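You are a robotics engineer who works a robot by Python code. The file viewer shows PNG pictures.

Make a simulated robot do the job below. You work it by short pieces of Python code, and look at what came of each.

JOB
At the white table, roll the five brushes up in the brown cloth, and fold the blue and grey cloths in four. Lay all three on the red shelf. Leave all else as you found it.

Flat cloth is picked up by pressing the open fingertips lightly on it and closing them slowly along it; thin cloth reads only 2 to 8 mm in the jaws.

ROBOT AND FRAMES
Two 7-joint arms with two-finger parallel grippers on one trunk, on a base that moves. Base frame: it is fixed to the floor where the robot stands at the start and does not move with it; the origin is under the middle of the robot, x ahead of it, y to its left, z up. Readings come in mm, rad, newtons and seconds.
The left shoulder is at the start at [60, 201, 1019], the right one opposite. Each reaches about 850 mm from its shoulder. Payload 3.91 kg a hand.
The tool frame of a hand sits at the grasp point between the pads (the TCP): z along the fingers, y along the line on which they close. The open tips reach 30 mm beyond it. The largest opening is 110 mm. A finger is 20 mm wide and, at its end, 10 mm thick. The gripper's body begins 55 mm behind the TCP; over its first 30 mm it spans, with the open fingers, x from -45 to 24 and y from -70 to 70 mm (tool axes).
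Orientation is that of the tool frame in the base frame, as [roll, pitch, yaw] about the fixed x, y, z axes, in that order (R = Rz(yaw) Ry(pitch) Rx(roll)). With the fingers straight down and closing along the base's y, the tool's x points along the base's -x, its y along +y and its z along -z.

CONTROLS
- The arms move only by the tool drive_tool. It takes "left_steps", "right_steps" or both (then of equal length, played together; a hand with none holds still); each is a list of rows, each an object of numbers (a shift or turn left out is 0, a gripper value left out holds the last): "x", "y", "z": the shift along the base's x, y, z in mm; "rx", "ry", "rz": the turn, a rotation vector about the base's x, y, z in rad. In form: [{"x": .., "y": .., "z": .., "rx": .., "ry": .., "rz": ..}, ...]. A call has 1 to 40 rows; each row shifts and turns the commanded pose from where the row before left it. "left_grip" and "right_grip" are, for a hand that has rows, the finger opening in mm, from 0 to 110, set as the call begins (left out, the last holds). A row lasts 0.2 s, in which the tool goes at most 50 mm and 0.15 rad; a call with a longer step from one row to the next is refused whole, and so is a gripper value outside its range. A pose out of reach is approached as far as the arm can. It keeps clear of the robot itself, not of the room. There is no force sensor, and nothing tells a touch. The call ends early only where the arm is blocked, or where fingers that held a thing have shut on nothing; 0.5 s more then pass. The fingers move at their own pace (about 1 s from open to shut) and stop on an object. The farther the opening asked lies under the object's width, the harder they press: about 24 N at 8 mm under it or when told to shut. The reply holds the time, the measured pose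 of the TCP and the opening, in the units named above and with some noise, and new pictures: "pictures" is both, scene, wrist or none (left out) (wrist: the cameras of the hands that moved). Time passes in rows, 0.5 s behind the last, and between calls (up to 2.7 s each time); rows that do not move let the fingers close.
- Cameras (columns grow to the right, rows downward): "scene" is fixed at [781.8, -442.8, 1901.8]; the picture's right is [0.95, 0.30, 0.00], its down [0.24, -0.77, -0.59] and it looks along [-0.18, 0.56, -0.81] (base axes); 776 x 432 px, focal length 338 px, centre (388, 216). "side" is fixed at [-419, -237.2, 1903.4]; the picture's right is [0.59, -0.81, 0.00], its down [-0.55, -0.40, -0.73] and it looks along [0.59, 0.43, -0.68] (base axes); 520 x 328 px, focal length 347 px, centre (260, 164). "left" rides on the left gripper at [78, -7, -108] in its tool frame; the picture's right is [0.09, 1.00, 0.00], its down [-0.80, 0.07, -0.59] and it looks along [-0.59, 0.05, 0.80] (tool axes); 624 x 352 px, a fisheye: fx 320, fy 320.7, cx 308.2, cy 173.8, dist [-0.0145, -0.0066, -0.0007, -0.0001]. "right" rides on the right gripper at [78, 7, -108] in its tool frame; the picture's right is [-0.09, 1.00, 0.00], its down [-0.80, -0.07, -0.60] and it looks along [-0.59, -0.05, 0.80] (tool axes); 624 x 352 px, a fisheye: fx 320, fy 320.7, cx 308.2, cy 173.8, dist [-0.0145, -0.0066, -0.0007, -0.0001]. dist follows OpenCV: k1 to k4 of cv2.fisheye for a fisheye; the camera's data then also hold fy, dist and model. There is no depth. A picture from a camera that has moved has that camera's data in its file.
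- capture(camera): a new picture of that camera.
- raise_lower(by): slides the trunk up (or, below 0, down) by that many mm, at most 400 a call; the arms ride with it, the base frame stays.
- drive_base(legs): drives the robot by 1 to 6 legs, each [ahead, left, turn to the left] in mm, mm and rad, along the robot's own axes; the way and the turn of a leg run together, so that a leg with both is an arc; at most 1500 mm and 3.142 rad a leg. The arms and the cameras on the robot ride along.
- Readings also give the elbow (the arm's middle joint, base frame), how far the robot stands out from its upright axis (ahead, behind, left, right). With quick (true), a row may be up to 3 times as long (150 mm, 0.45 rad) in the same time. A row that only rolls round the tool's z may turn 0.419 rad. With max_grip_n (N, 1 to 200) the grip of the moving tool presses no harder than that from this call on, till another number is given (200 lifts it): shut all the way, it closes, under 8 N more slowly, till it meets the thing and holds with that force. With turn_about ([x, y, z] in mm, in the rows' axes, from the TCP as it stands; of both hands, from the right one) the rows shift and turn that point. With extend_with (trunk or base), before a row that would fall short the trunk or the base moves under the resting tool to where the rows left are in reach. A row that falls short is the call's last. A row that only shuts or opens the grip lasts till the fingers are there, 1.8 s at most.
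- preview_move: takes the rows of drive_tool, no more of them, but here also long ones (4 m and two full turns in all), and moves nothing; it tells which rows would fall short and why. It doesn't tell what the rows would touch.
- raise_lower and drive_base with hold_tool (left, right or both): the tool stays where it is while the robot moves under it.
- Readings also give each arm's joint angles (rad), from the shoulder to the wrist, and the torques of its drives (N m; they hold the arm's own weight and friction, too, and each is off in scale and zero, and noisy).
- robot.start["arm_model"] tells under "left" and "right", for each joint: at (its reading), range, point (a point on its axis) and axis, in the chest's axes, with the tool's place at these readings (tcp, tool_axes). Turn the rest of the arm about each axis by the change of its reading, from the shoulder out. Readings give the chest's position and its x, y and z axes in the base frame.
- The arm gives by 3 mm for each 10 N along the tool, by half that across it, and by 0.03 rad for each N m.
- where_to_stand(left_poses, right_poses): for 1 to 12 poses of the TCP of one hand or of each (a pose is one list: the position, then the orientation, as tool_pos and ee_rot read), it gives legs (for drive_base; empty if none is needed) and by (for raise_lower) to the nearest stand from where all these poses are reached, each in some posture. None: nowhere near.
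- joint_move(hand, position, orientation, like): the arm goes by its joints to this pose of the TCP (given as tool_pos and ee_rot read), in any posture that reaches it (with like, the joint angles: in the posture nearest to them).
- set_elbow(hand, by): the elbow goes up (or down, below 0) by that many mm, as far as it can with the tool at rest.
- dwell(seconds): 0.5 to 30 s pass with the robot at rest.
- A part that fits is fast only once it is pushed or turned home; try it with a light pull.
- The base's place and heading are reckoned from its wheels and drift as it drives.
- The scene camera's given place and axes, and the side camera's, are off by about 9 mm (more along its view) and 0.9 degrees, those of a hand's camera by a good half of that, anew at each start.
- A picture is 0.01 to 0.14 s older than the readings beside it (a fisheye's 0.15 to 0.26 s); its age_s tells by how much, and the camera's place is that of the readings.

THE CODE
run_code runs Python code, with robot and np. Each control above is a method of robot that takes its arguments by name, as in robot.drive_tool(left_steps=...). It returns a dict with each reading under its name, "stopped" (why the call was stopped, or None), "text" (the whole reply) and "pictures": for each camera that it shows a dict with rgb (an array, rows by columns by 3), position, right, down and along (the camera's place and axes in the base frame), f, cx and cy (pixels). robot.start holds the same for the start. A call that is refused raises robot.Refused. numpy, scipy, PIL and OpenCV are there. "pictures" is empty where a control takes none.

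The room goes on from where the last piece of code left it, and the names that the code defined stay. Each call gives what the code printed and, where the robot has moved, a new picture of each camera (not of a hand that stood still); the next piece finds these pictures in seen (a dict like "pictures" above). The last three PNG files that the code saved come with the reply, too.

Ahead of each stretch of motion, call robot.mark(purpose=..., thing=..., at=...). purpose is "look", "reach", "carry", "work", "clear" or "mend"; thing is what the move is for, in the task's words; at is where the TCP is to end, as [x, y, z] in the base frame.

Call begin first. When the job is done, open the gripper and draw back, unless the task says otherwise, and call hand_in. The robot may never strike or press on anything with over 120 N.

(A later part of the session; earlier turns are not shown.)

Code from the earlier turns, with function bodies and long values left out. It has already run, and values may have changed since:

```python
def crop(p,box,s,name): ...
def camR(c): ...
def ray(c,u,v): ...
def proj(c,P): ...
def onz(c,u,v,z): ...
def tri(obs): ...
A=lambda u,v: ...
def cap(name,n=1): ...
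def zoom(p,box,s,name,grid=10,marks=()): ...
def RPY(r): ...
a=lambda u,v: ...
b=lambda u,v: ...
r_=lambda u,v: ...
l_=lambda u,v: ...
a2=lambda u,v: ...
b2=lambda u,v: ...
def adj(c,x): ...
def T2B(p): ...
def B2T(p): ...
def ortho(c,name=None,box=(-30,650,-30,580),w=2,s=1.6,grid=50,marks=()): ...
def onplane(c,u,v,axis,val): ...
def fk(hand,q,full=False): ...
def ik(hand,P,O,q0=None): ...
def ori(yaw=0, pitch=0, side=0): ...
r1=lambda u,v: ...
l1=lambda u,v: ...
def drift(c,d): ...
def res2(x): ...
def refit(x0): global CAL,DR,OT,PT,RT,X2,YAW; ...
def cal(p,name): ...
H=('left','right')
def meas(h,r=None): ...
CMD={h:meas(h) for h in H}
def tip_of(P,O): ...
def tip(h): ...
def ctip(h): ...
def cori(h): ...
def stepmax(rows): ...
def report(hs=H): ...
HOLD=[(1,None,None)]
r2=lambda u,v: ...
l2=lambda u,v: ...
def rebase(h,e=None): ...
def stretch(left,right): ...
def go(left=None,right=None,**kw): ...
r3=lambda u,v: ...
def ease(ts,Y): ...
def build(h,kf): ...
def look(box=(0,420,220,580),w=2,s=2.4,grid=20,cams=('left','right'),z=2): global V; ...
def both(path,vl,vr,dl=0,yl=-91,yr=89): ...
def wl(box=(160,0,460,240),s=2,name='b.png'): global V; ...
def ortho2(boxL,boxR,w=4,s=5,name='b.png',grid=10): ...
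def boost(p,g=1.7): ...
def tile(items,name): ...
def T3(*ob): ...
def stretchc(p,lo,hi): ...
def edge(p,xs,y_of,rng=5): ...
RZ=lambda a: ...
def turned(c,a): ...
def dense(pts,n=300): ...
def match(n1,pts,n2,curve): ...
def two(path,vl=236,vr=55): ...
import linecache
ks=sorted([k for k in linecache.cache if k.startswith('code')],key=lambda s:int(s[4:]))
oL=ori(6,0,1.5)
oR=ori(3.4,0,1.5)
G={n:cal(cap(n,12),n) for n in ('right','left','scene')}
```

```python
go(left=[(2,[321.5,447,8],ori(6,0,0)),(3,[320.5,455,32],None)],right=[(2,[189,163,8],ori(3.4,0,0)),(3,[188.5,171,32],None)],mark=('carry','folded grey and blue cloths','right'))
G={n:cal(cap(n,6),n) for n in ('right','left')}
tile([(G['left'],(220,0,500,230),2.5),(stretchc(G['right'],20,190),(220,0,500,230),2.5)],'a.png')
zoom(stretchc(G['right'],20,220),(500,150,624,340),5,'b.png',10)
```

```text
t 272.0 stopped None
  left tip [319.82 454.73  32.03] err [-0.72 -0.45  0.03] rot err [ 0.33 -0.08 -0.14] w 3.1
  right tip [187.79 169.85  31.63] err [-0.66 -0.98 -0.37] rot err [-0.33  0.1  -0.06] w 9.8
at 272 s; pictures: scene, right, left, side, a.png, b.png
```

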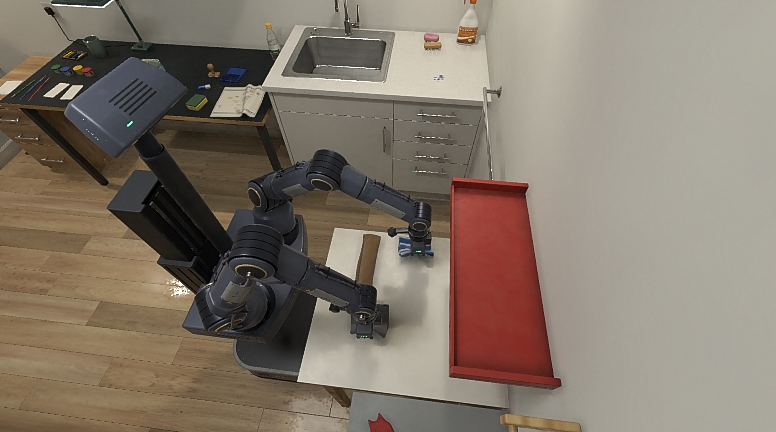

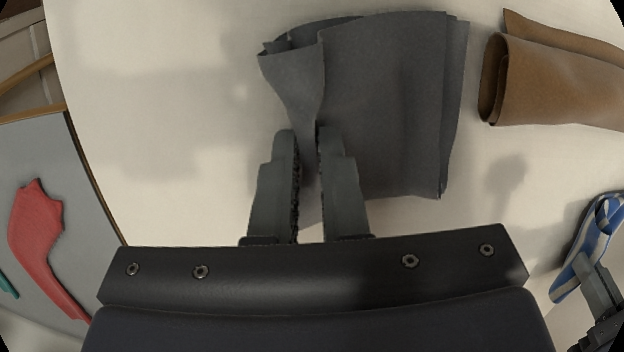

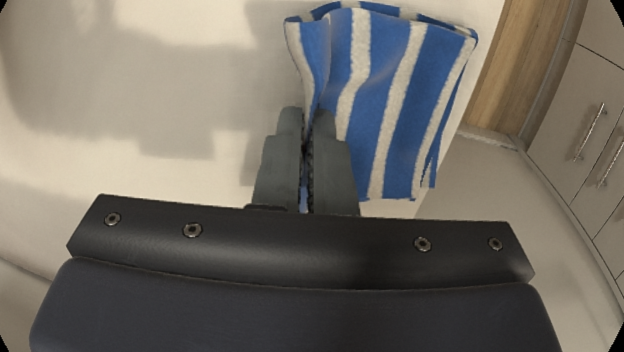

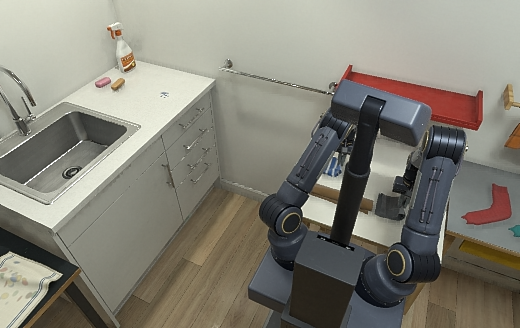

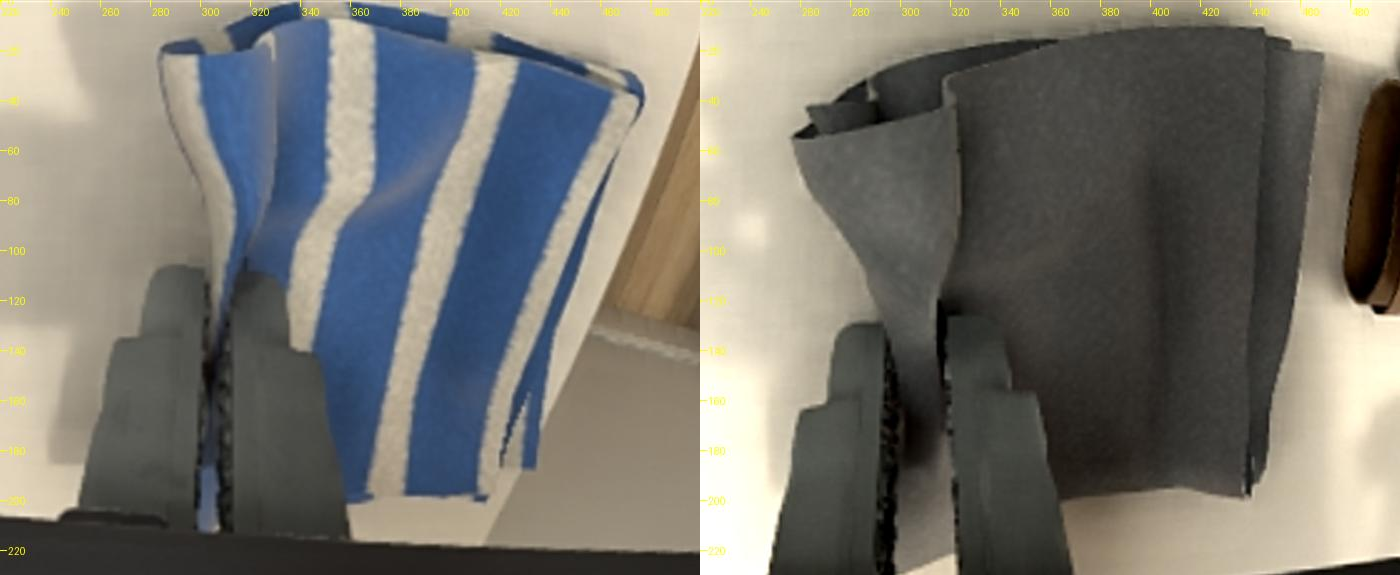

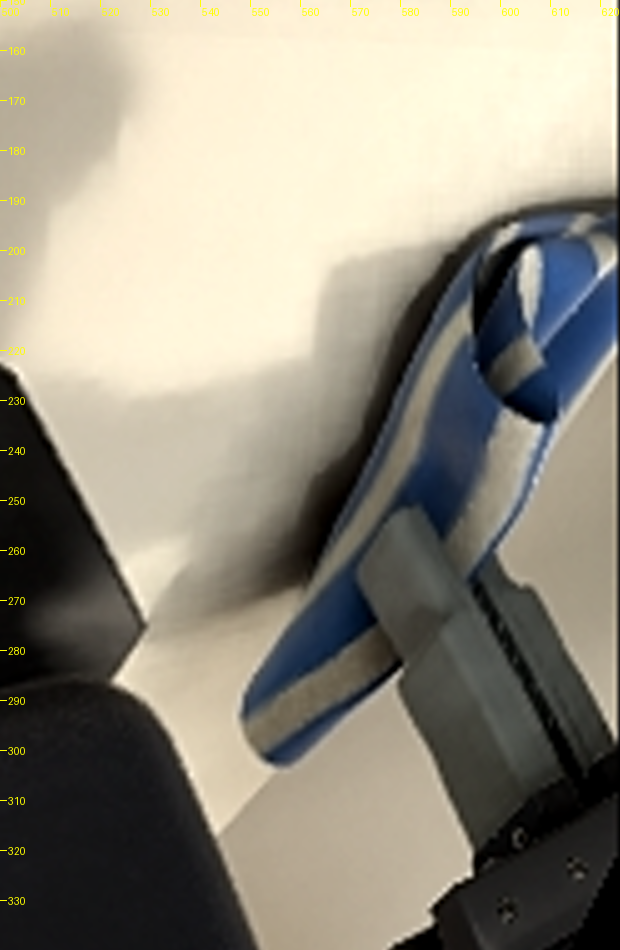

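```python
robot.mark(purpose='carry',thing='folded grey and blue cloths',at=[float(x) for x in CMD['right'][0]+[0,0,127]])
last=robot.raise_lower(by=127); print(last['text'][:600])
for h in H: CMD[h]=(CMD[h][0]+np.array([0,0,127.]),CMD[h][1])
report(list(H))
G={n:cal(cap(n,4),n) for n in ('right','left','scene','side')}
tile([(G['left'],(220,0,460,230),2.8),(stretchc(G['right'],20,190),(220,0,460,230),2.8)],'a.png')
zoom(stretchc(G['right'],20,220),(470,130,624,340),4.5,'b.png',10)
tile([(boost(G['side'],1.5),(310,130,450,240),6),(boost(G['scene'],1.5),(330,200,450,340),5)],'c.png')
```

```text
t: 274.2
left_tool_pos: [700.3, 149.3, 985.5]
left_ee_rot: [-3.14, -0.002, -2.843]
left_gripper_width: 3.1
left_joint angles: [-0.536, 1.03, -0.667, 1.288, 0.257, 1.002, 0.101]
left_joint torques: [-6.73, -15.32, -1.31, -4.67, -0.1, 0.09, 0.09]
left_elbow: [439.0, 98.0, 1360.0]
right_tool_pos: [626.6, -154.6, 985.3]
right_ee_rot: [-3.136, -0.002, -2.887]
right_gripper_width: 9.8
right_joint angles: [-0.602, 0.71, -0.613, 1.862, 0.049, 0.703, 0.0]
right_joint torques: [-4.22, -9.61, -1.05, -3.57, -0.05, 0.17, -0.16]
right_elbow: [428.0, -204.0, 1429.0]
trunk travel left (down, up): [-590.0, 0.0
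  left tip [320.31 454.38 158.23] err [-0.13 -0.56 -0.77] rot err [-0.1   0.1  -0.14] w 3.1
  right tip [188.75 170.58 158.03] err [ 0.3  -0.25 -0.97] rot err [-0.33  0.1  -0.06] w 9.8
at 276 s; pictures: scene, right, left, side, a.png, b.png, c.png
```

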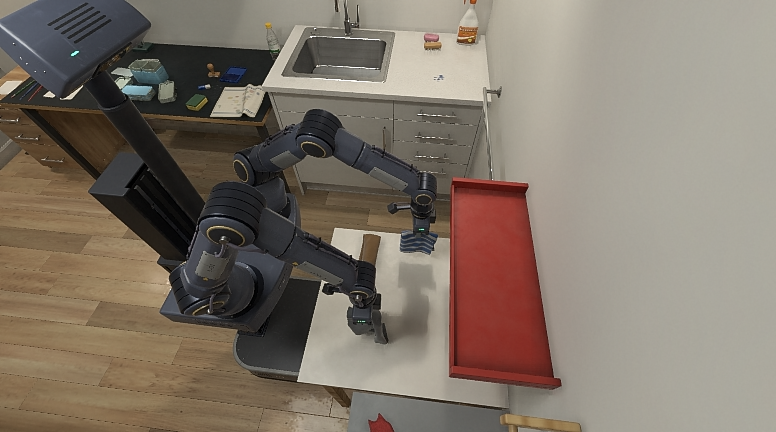

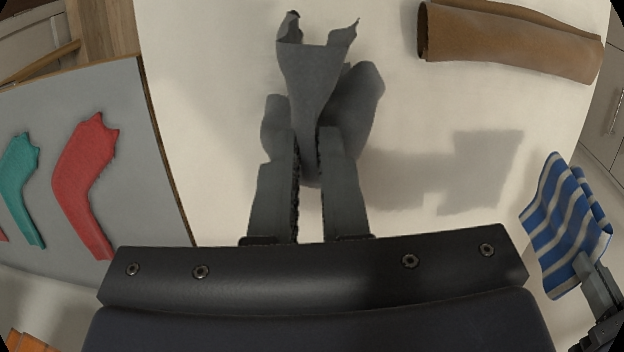

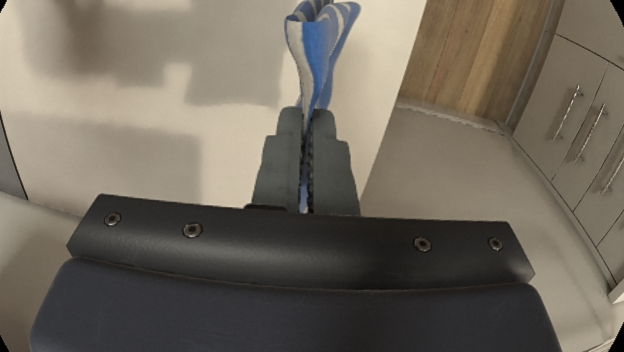

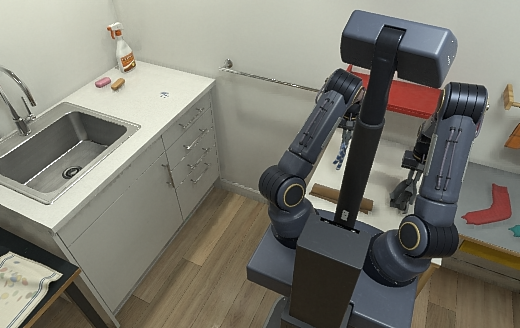

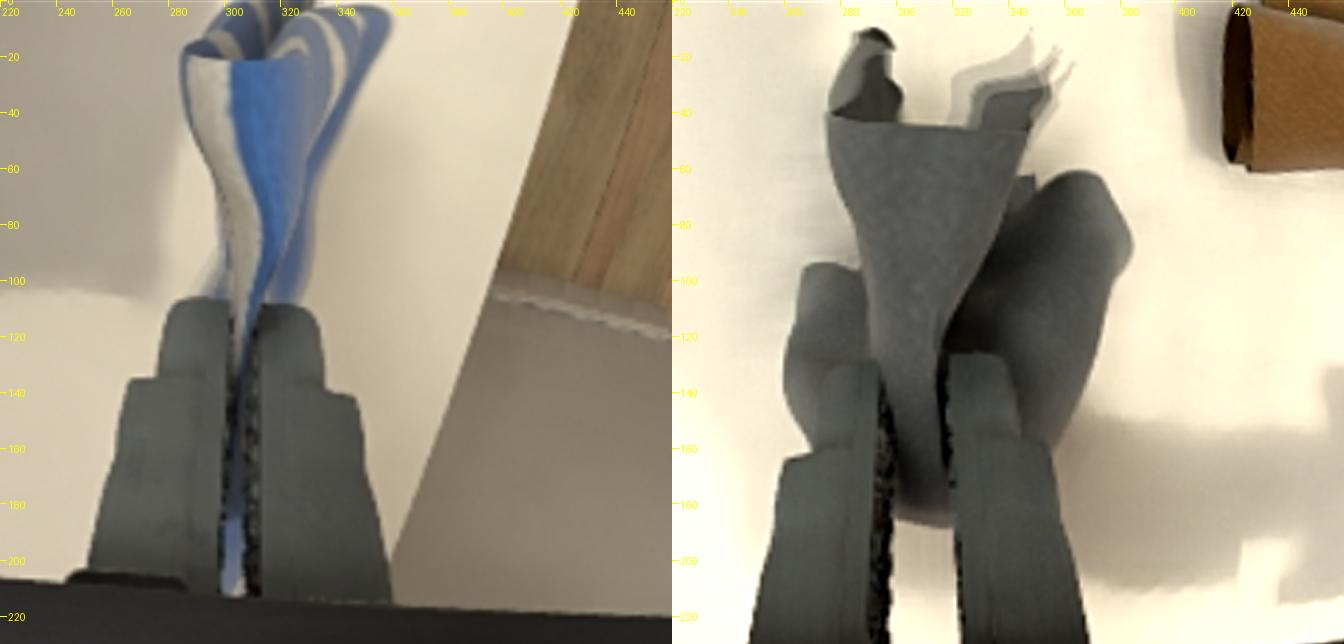

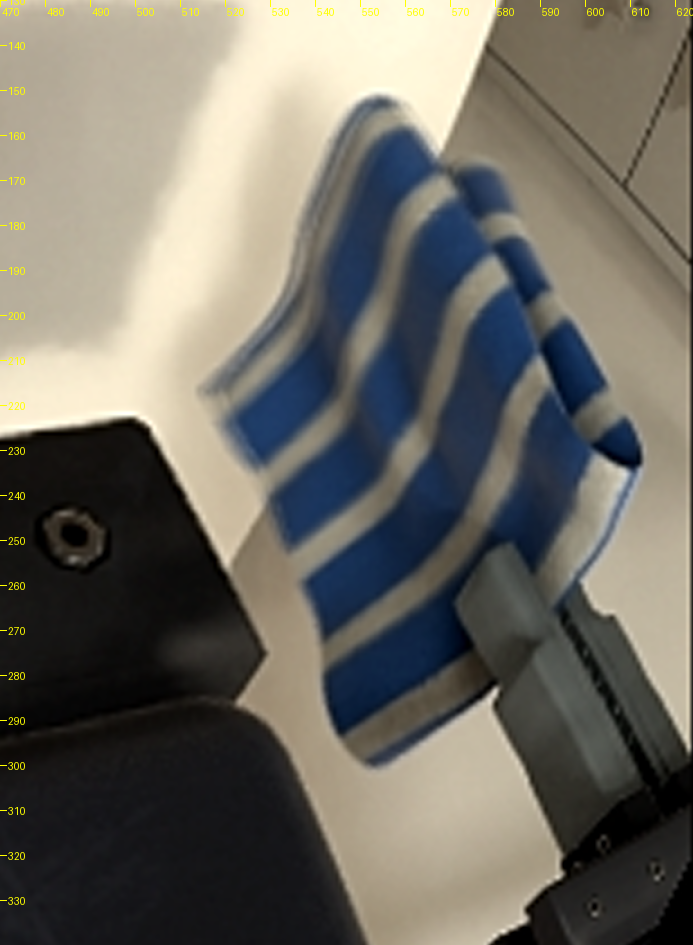

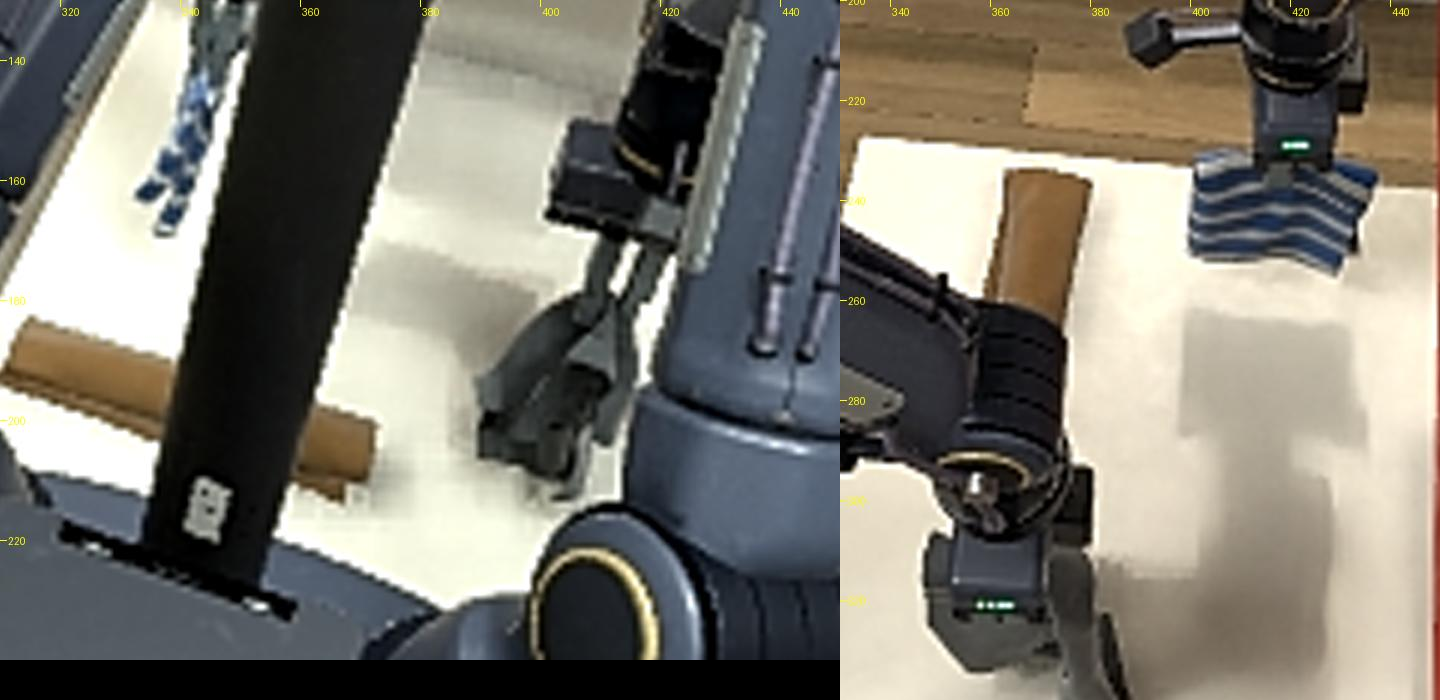

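```python
G={n:cal(cap(n,10),n) for n in ('right','left','scene','side')}
zoom(stretchc(G['right'],20,150),(240,0,410,200),5.2,'a.png',10)
zoom(stretchc(G['side'],10,140),(380,165,425,220),18,'b.png',5)
zoom(stretchc(G['scene'],10,140),(338,295,400,350),15,'c.png',5)
```

```text
at 276 s; pictures: a.png, b.png, c.png
```

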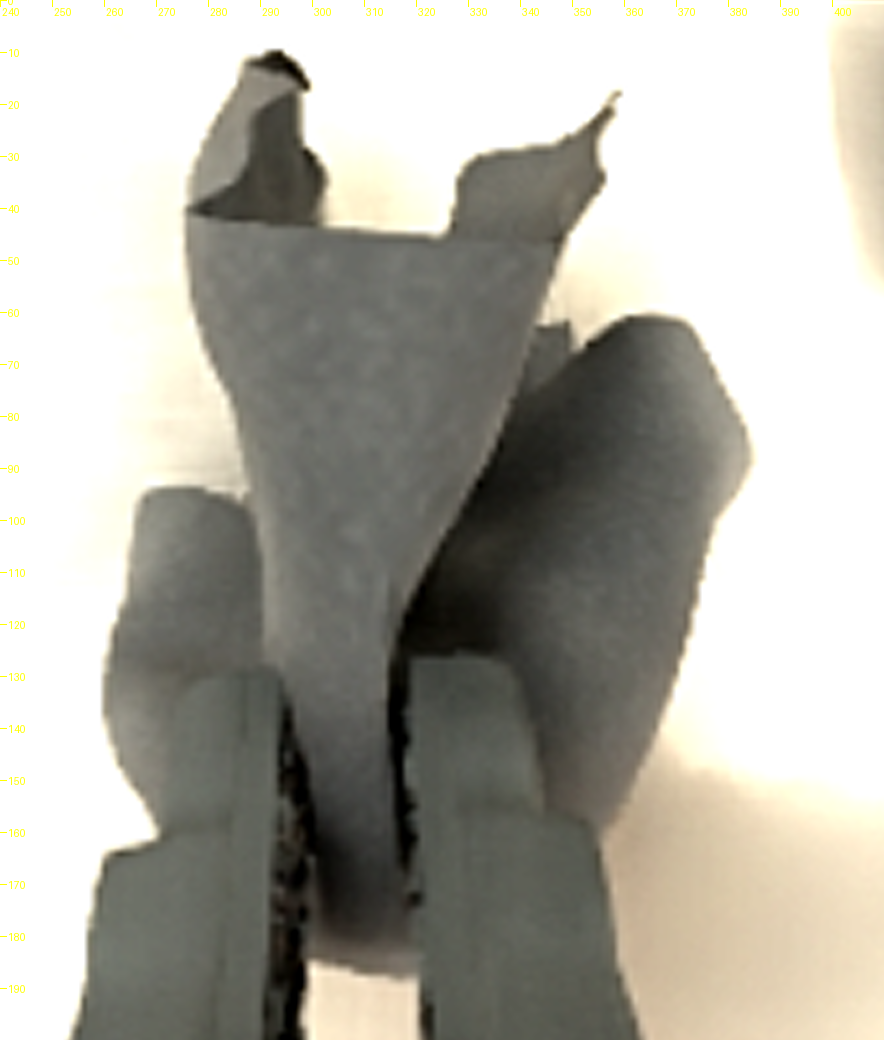

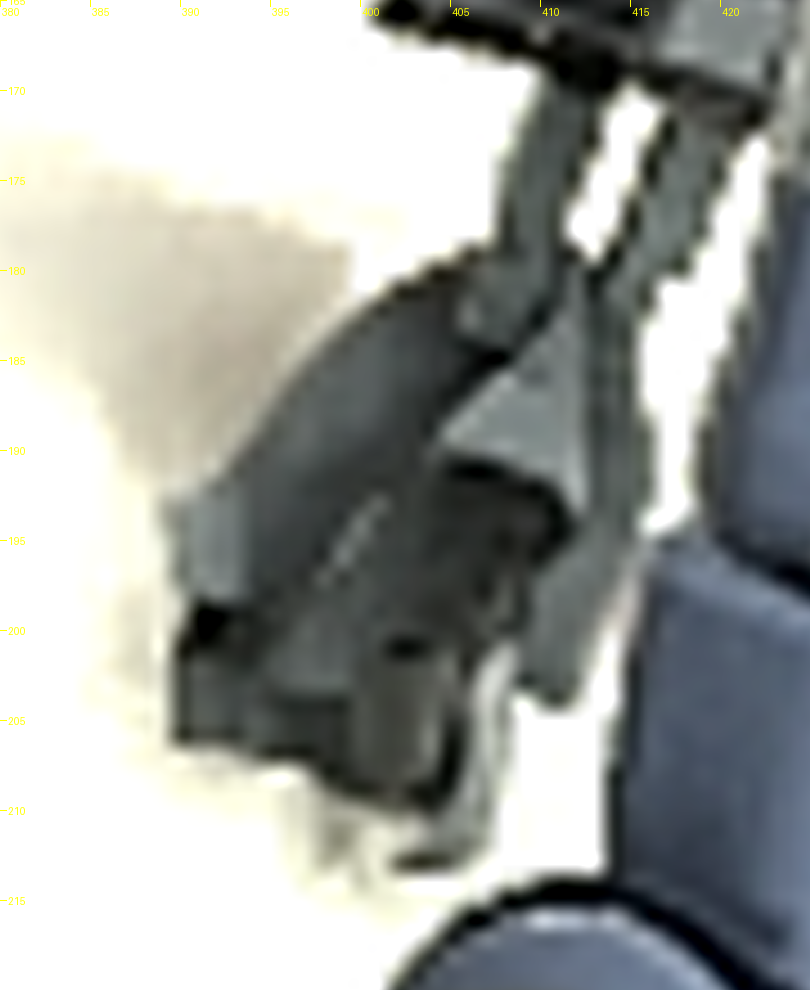

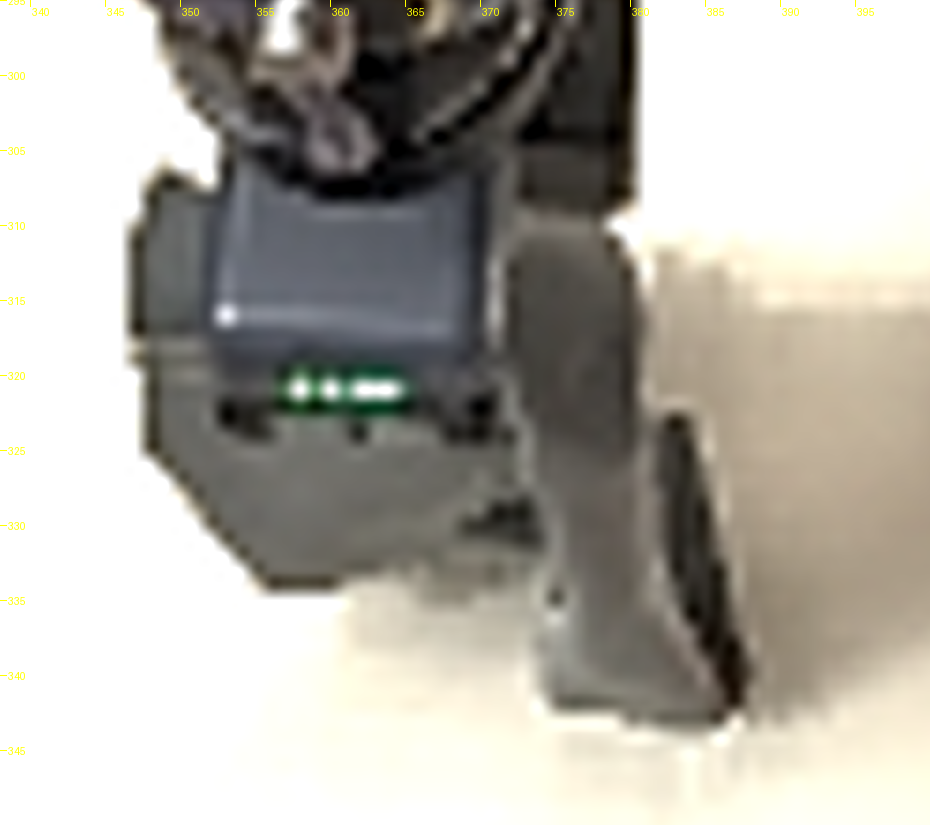

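```python
KL=[(6,[298,458,290],ori(-35,12,0)),(6,[318,461,425],ori(-78,34,0)),(3,[390,462,452],ori(-90,45,0)),(4,[500,462,446],ori(-90,50,0))]
r=go(left=KL+[(3,[560,462,420],ori(-90,55,0)),(4,[520,462,345],ori(-90,42,0))],preview=True)
if 'every row' in r['text']:
    go(left=KL,right=HOLD,max_grip_n=200,mark=('carry','folded blue cloth','left'))
    G={n:cal(cap(n,4),n) for n in ('right','left','scene','side')}
    zoom(G['left'],(120,0,520,240),2.6,'a.png',20)
    zoom(stretchc(G['right'],20,150),(240,0,410,200),4,'b.png',10)
    zoom(boost(G['scene'],1.3),(400,150,560,290),6,'c.png',10)
```

```text
{'left': (np.float64(28.7), np.float64(0.141))} 28
every row is in reach
t 280.4 stopped None
  left tip [500.   461.92 445.33] err [-0.08 -0.06 -0.76] rot err [-0.11 -0.23  0.05] w 3.0
  right tip [188.44 170.54 158.53] err [-0.01 -0.29 -0.47] rot err [-0.33  0.1  -0.06] w 9.8
at 281 s; pictures: scene, left, side, a.png, b.png, c.png
```

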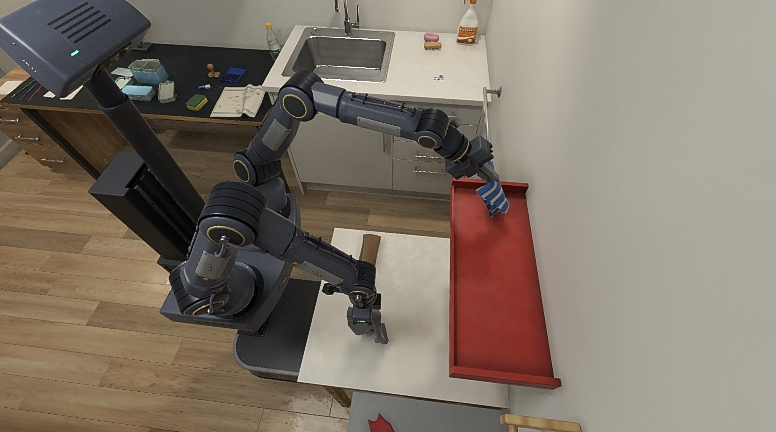

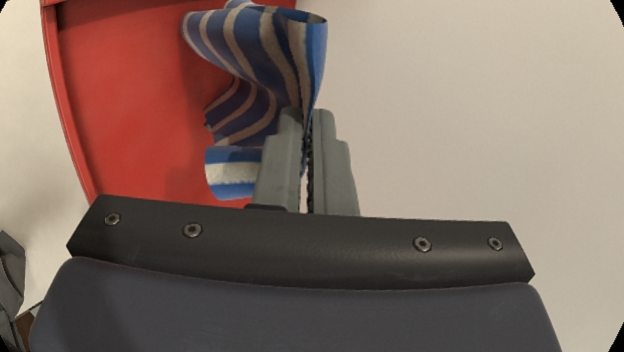

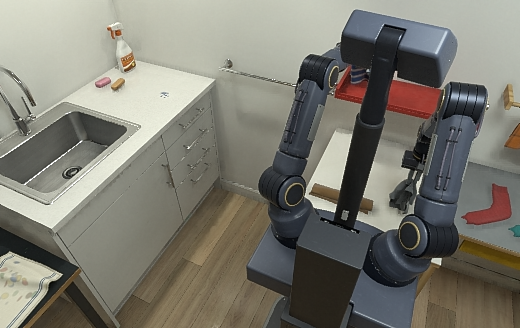

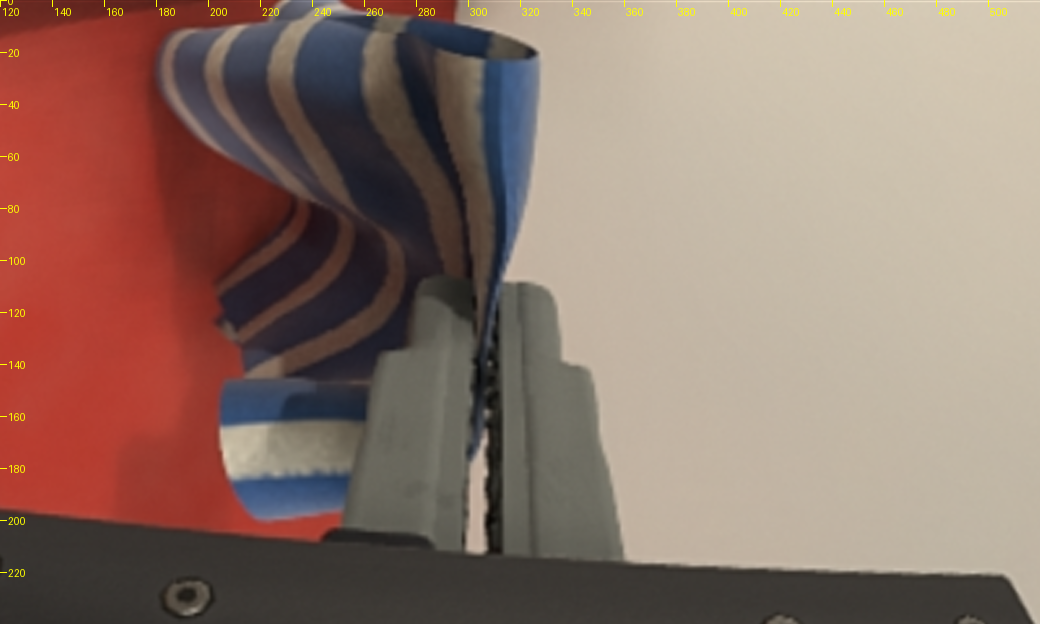

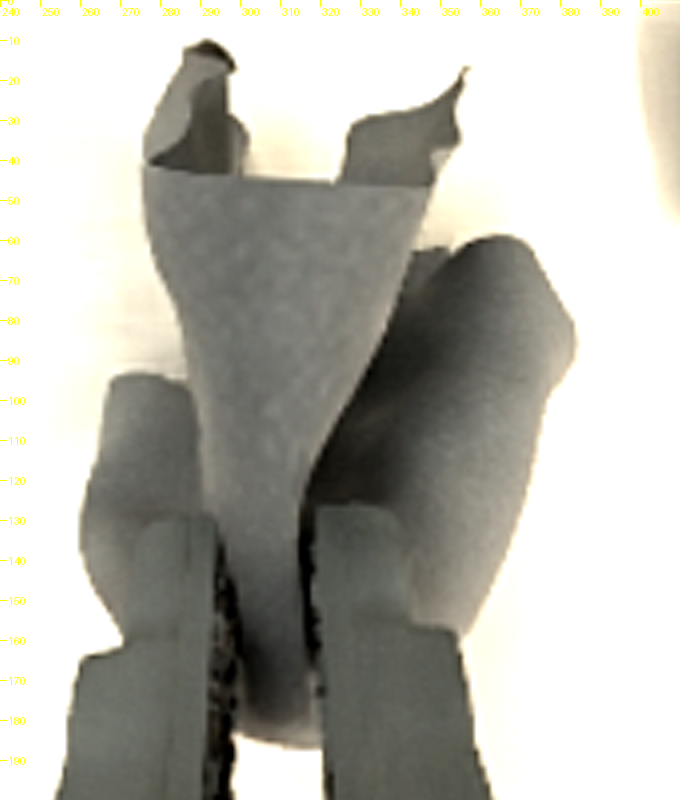

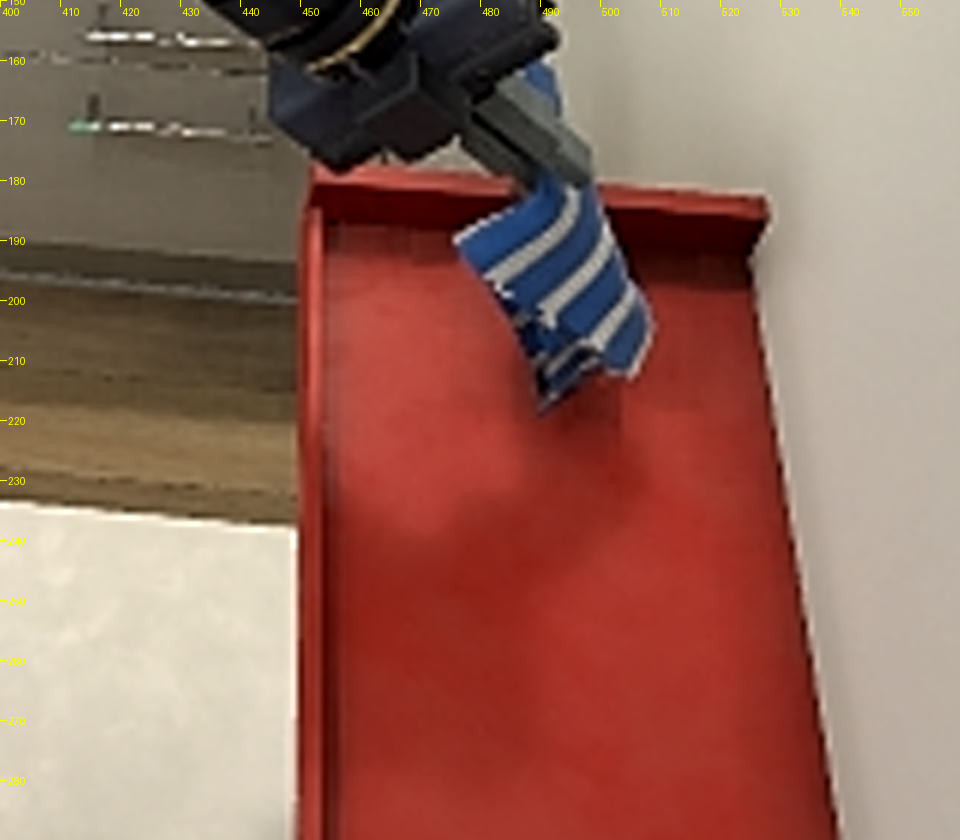

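```python
G={n:cal(cap(n,8),n) for n in ('right','left','scene','side')}
zoom(boost(G['left'],1.3),(160,0,360,210),4.8,'a.png',10)
zoom(boost(G['scene'],1.3),(460,150,530,230),12,'b.png',5)
zoom(boost(G['side'],1.5),(330,45,390,105),15,'c.png',5)
print(np.round(B2T(G['left']['position'])))
```

```text
[392. 534. 532.]
at 281 s; pictures: a.png, b.png, c.png
```

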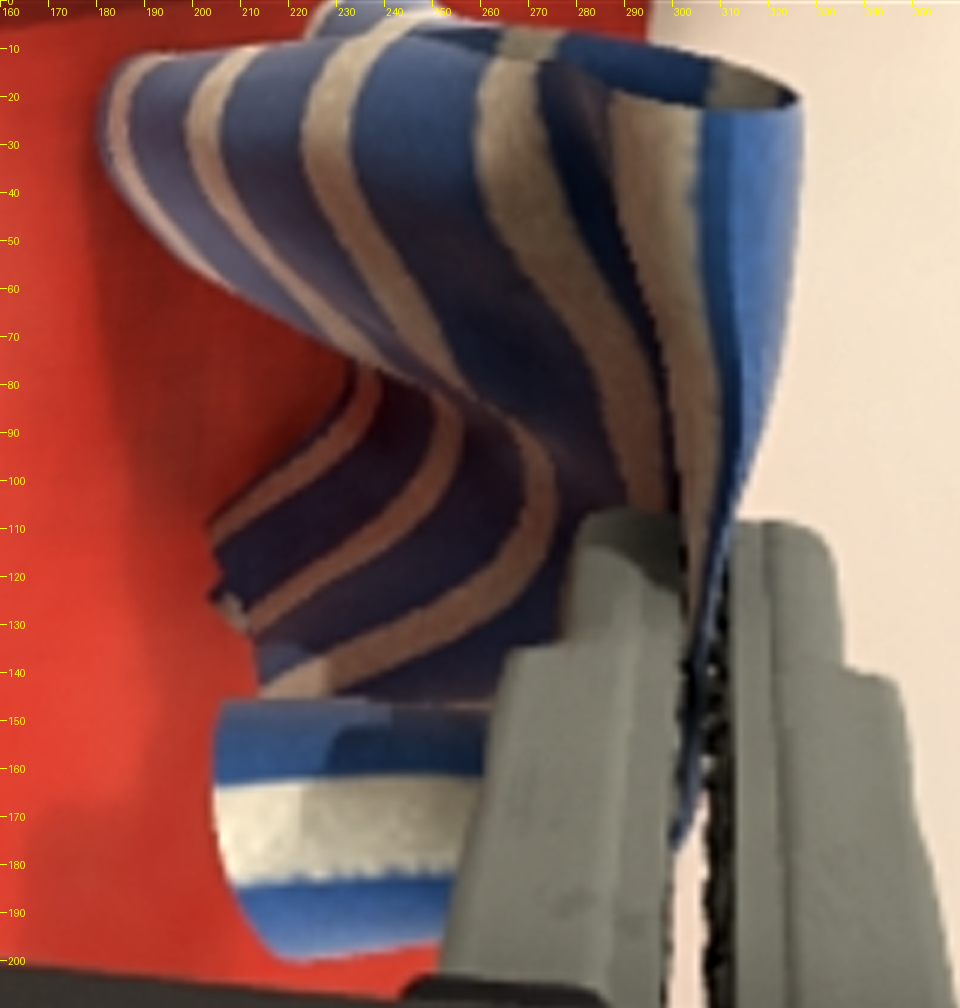

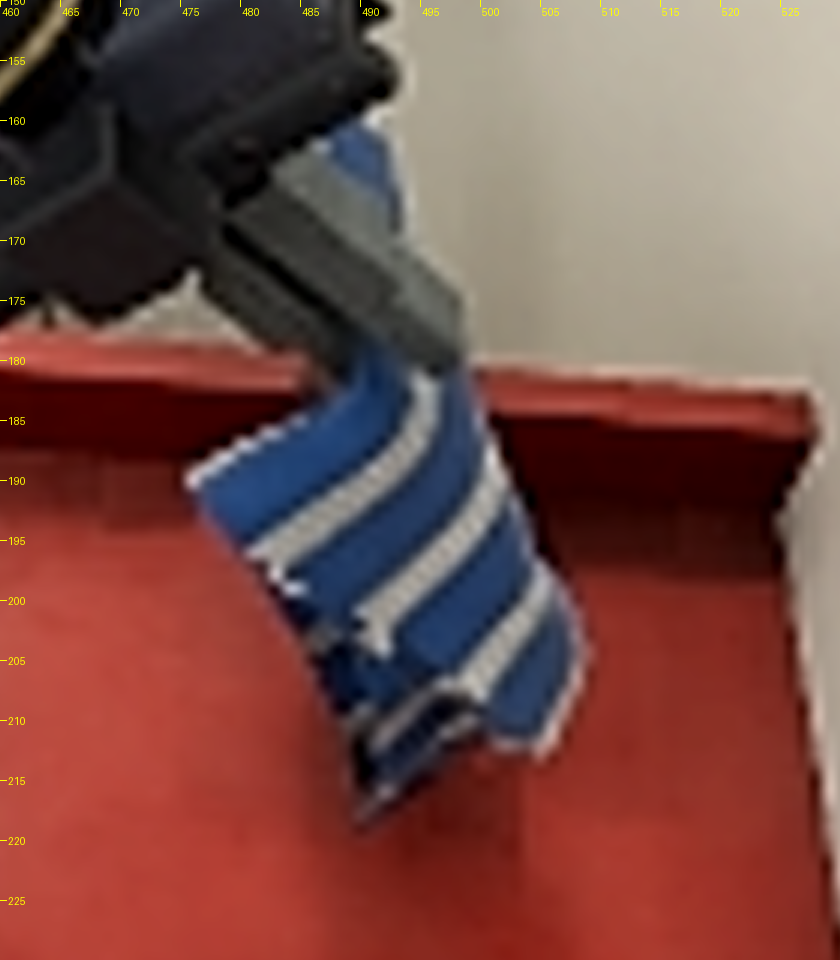

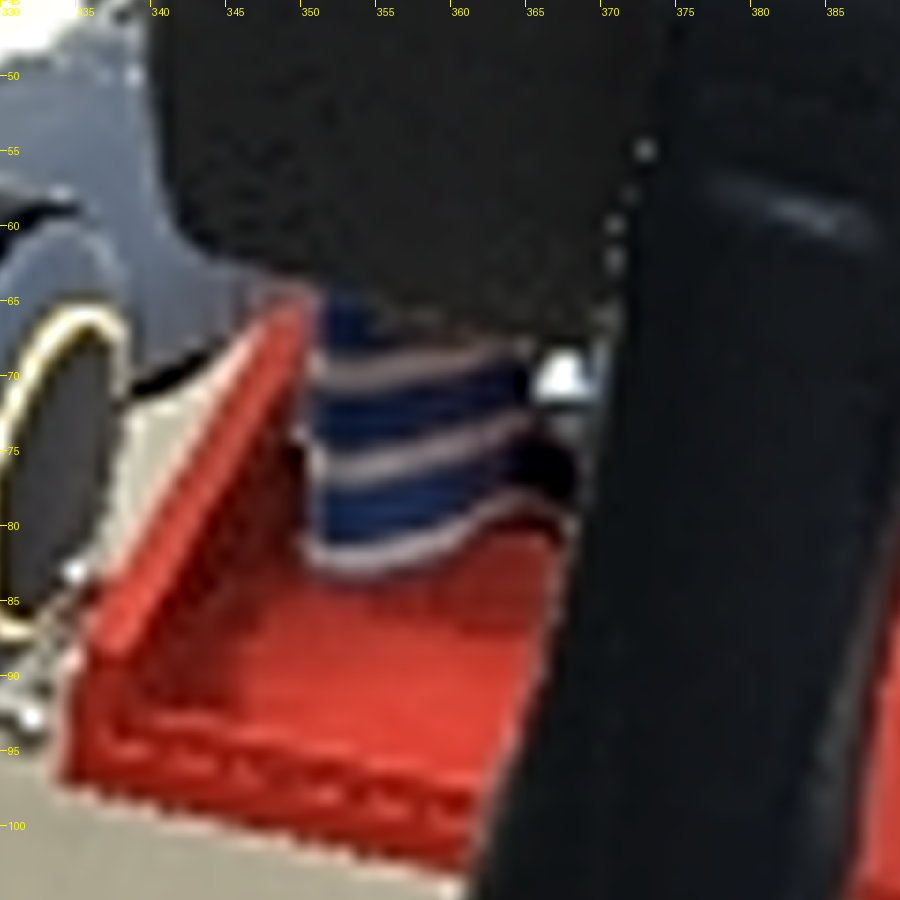

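```python
T3(('left',203,110),('scene',490,218.5))
T3(('left',205,172),('scene',475.5,190))
T3(('left',181,25),('side',352,83))
T3(('left',232,76),('side',365,79.5))
T3(('left',326,21),('scene',491,160))
print(np.round(onplane(G['scene'],505,213,2,362)),np.round(onplane(G['scene'],509,204,2,362)))
ortho(G['left'],'a.png',box=(380,660,300,580),w=322,s=3.4,grid=20)
ortho(G['scene'],'b.png',box=(380,660,0,580),w=322,s=2,grid=20)
```

```text
(('left', 203, 110), ('scene', 490, 218.5)) [514.36 424.21 326.46] [2.0, 2.0]
(('left', 205, 172), ('scene', 475.5, 190)) [454.69 443.04 420.97] [2.1, 2.1]
(('left', 181, 25), ('side', 352, 83)) [497.23 497.88 334.48] [0.1, 0.1]
(('left', 232, 76), ('side', 365, 79.5)) [535.15 452.71 342.  ] [0.3, 0.3]
(('left', 326, 21), ('scene', 491, 160)) [487.68 516.47 460.78] [0.1, 0.1]
[544. 420. 362.] [557. 453. 362.]
at 281 s; pictures: a.png, b.png
```

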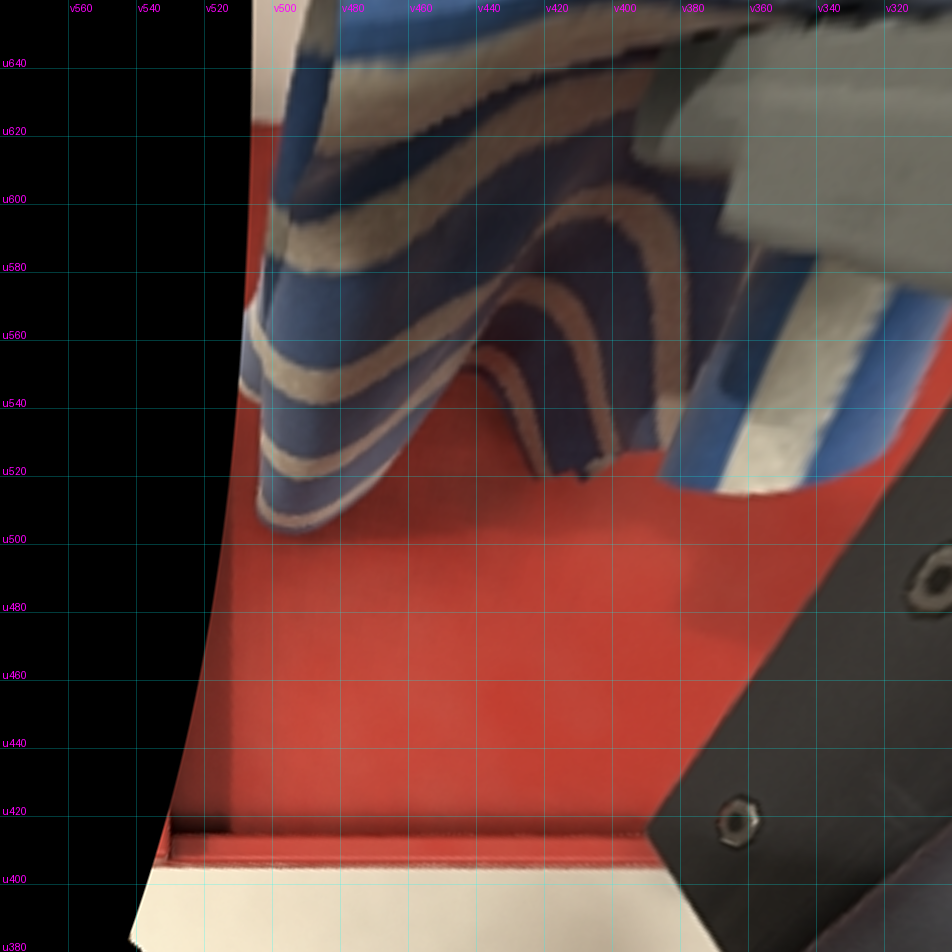

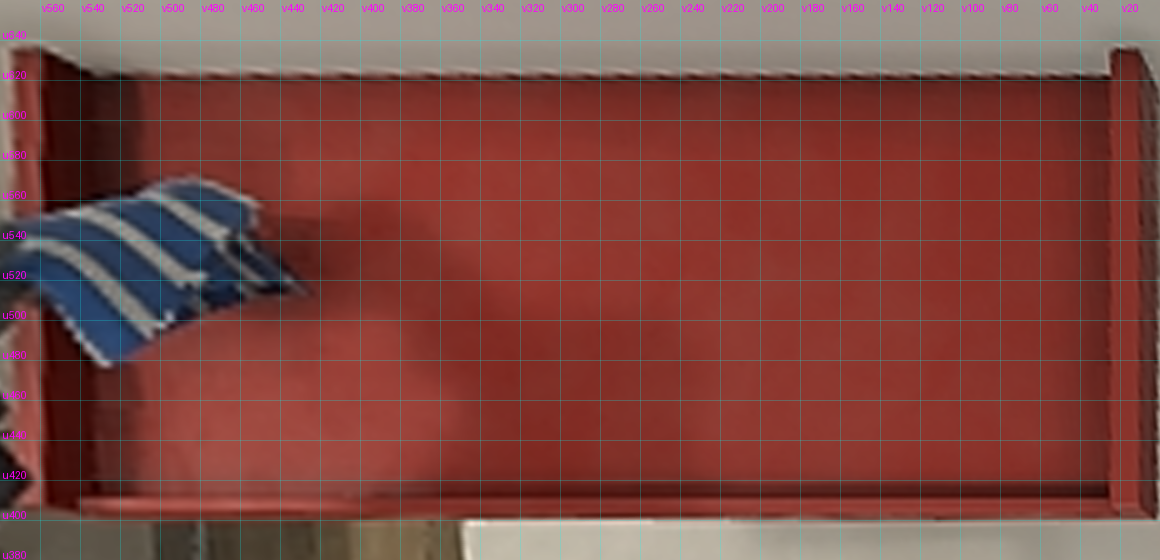

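```python
print(last['text'])
r=robot.start; print(r['text'][:1500] if 'text' in r else r.keys())
print(B2T(np.array(list(last['robot x, y, heading'][:2])+[0.])))
zoom(boost(G['scene'],1.6),(160,220,380,432),4.6,'a.png',20)
zoom(boost(G['side'],1.4),(220,160,460,328),4.4,'b.png',20)
```

```text
t: 280.4
left_tool_pos: [852.4, 187.2, 1261.8]
left_ee_rot: [2.265, 0.002, 1.768]
left_gripper_width: 3.0
left_joint angles: [-0.476, 0.749, -0.394, 0.988, -0.316, 0.649, -1.258]
left_joint torques: [-6.67, -13.83, 0.37, -6.25, -0.34, -0.91, 0.05]
left_elbow: [383.0, 154.0, 1415.0]
right_tool_pos: [626.3, -154.7, 985.8]
right_ee_rot: [-3.136, -0.002, -2.887]
right_gripper_width: 9.8
right_joint angles: [-0.602, 0.71, -0.613, 1.864, 0.049, 0.703, -0.002]
right_joint torques: [-3.67, -8.97, -1.04, -4.01, 0.02, 0.15, -0.14]
right_elbow: [428.0, -204.0, 1430.0]
left joints allow a turn about the tool's z of: [1.92, -4.887]
right joints allow a turn about the tool's z of: [3.84, -3.84]
trunk travel left (down, up): [-590.0, 0.0]
robot x, y, heading: [160.8, -79.2, 0.185]
stands out: [760.0, 290.0, 300.0, 300.0]
chest position: [161.0, -79.2, 1146.1]
chest axes: [[0.9824, 0.1867, -0.0023], [-0.1867, 0.9824, 0.0], [0.0023, 0.0004, 1.0]]
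t: 0.0
left_tool_pos: [509.5, 69.7, 969.1]
left_ee_rot: [3.14, 0.0, -3.14]
left_gripper_width: 110.0
left_joint angles: [-0.396, 0.682, -0.03, 1.429, -0.335, 1.182, 0.524]
left_joint torques: [-5.38, -12.42, 1.87, -5.42, -0.08, -0.03, 0.03]
left_elbow: [257.0, 214.0, 1293.0]
right_tool_pos: [480.7, -385.9, 1001.3]
right_ee_rot: [3.14, -0.002, 3.142]
right_gripper_width: 110.0
right_joint angles: [0.218, 0.391, -0.049, 1.414, -0.335, 1.26, -0.171]
right_joint torques: [-3.55, -10.61, 1.43, -5.31, 0.01, 0.11, -0.14]
right_elbow: [186.0, -335.0, 1303.0]
trunk travel left (down, up): [-463.0, 127.0]
robot x, y, heading: [-2.4, 2.9, -0.0]
stands out: [560.0, 290.0, 290.0, 460.0]
chest position: [2.1, -0.8, 1018.6]
chest axes: [[1.0, 0.0, -0.0021], [0.0, 1.0, 0.0007], [0.0021, -0.0007, 1.0]]
[-253.34  335.56 -797.27]
at 281 s; pictures: a.png, b.png
```

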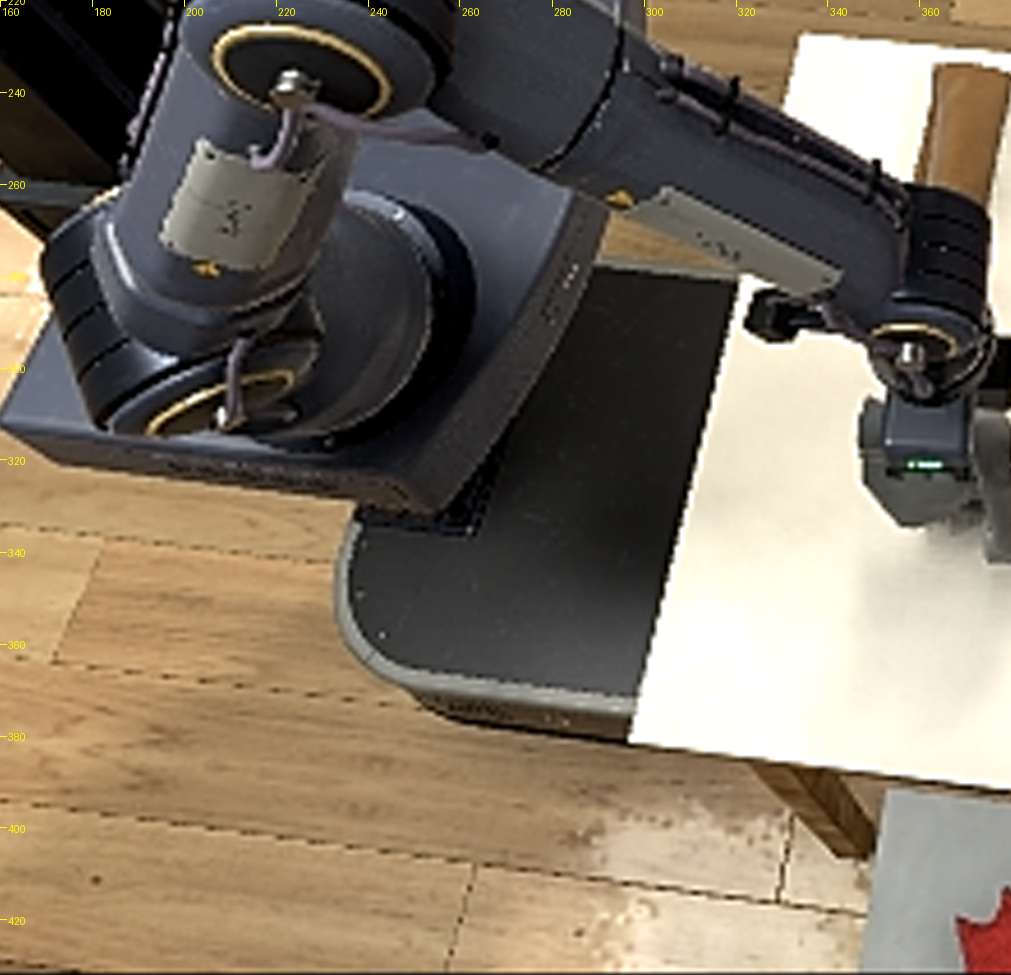

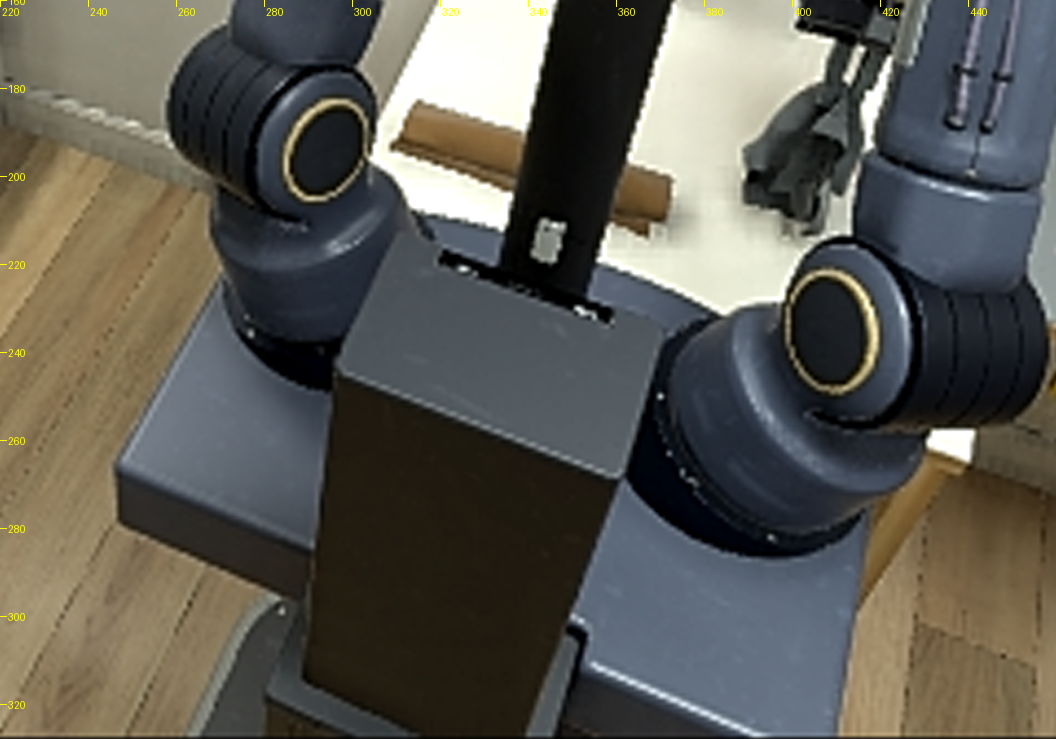

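```python
for px in [(342,406),(349,405),(347,392)]: print('leg foot',px,np.round(onplane(G['scene'],*px,2,-797)))
for w in (-797,-650,-560):
    print(w,[np.round(onplane(G['scene'],*px,2,w))[:2].tolist() for px in [(233,345),(250,369),(298,374),(320,279)]])
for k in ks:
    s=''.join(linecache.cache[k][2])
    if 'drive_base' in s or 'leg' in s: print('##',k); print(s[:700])
```

```text
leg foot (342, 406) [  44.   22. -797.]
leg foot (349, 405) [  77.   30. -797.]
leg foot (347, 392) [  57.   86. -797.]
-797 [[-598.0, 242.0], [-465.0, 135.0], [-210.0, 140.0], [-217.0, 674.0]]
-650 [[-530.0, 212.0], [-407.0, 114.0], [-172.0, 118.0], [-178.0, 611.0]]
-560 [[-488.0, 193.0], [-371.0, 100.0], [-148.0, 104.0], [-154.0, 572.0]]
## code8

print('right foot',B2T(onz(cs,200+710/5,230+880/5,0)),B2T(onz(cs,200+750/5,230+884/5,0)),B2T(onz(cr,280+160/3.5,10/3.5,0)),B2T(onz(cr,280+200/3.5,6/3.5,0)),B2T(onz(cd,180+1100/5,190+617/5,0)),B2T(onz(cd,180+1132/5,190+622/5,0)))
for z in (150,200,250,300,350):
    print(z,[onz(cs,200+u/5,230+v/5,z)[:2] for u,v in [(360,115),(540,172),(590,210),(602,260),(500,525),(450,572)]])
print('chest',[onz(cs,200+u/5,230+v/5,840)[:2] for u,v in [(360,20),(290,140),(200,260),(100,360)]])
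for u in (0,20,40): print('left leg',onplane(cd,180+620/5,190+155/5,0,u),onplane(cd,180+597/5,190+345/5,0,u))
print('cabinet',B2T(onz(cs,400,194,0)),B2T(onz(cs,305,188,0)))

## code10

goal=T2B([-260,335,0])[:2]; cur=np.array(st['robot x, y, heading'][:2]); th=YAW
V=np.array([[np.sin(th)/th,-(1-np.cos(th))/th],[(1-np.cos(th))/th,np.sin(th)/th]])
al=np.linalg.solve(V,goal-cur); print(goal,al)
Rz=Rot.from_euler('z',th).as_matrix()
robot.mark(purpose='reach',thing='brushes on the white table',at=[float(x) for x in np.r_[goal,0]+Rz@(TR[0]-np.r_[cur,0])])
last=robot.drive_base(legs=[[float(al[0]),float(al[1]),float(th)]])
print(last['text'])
at 281 s; pictures: none, as the robot has not moved
```

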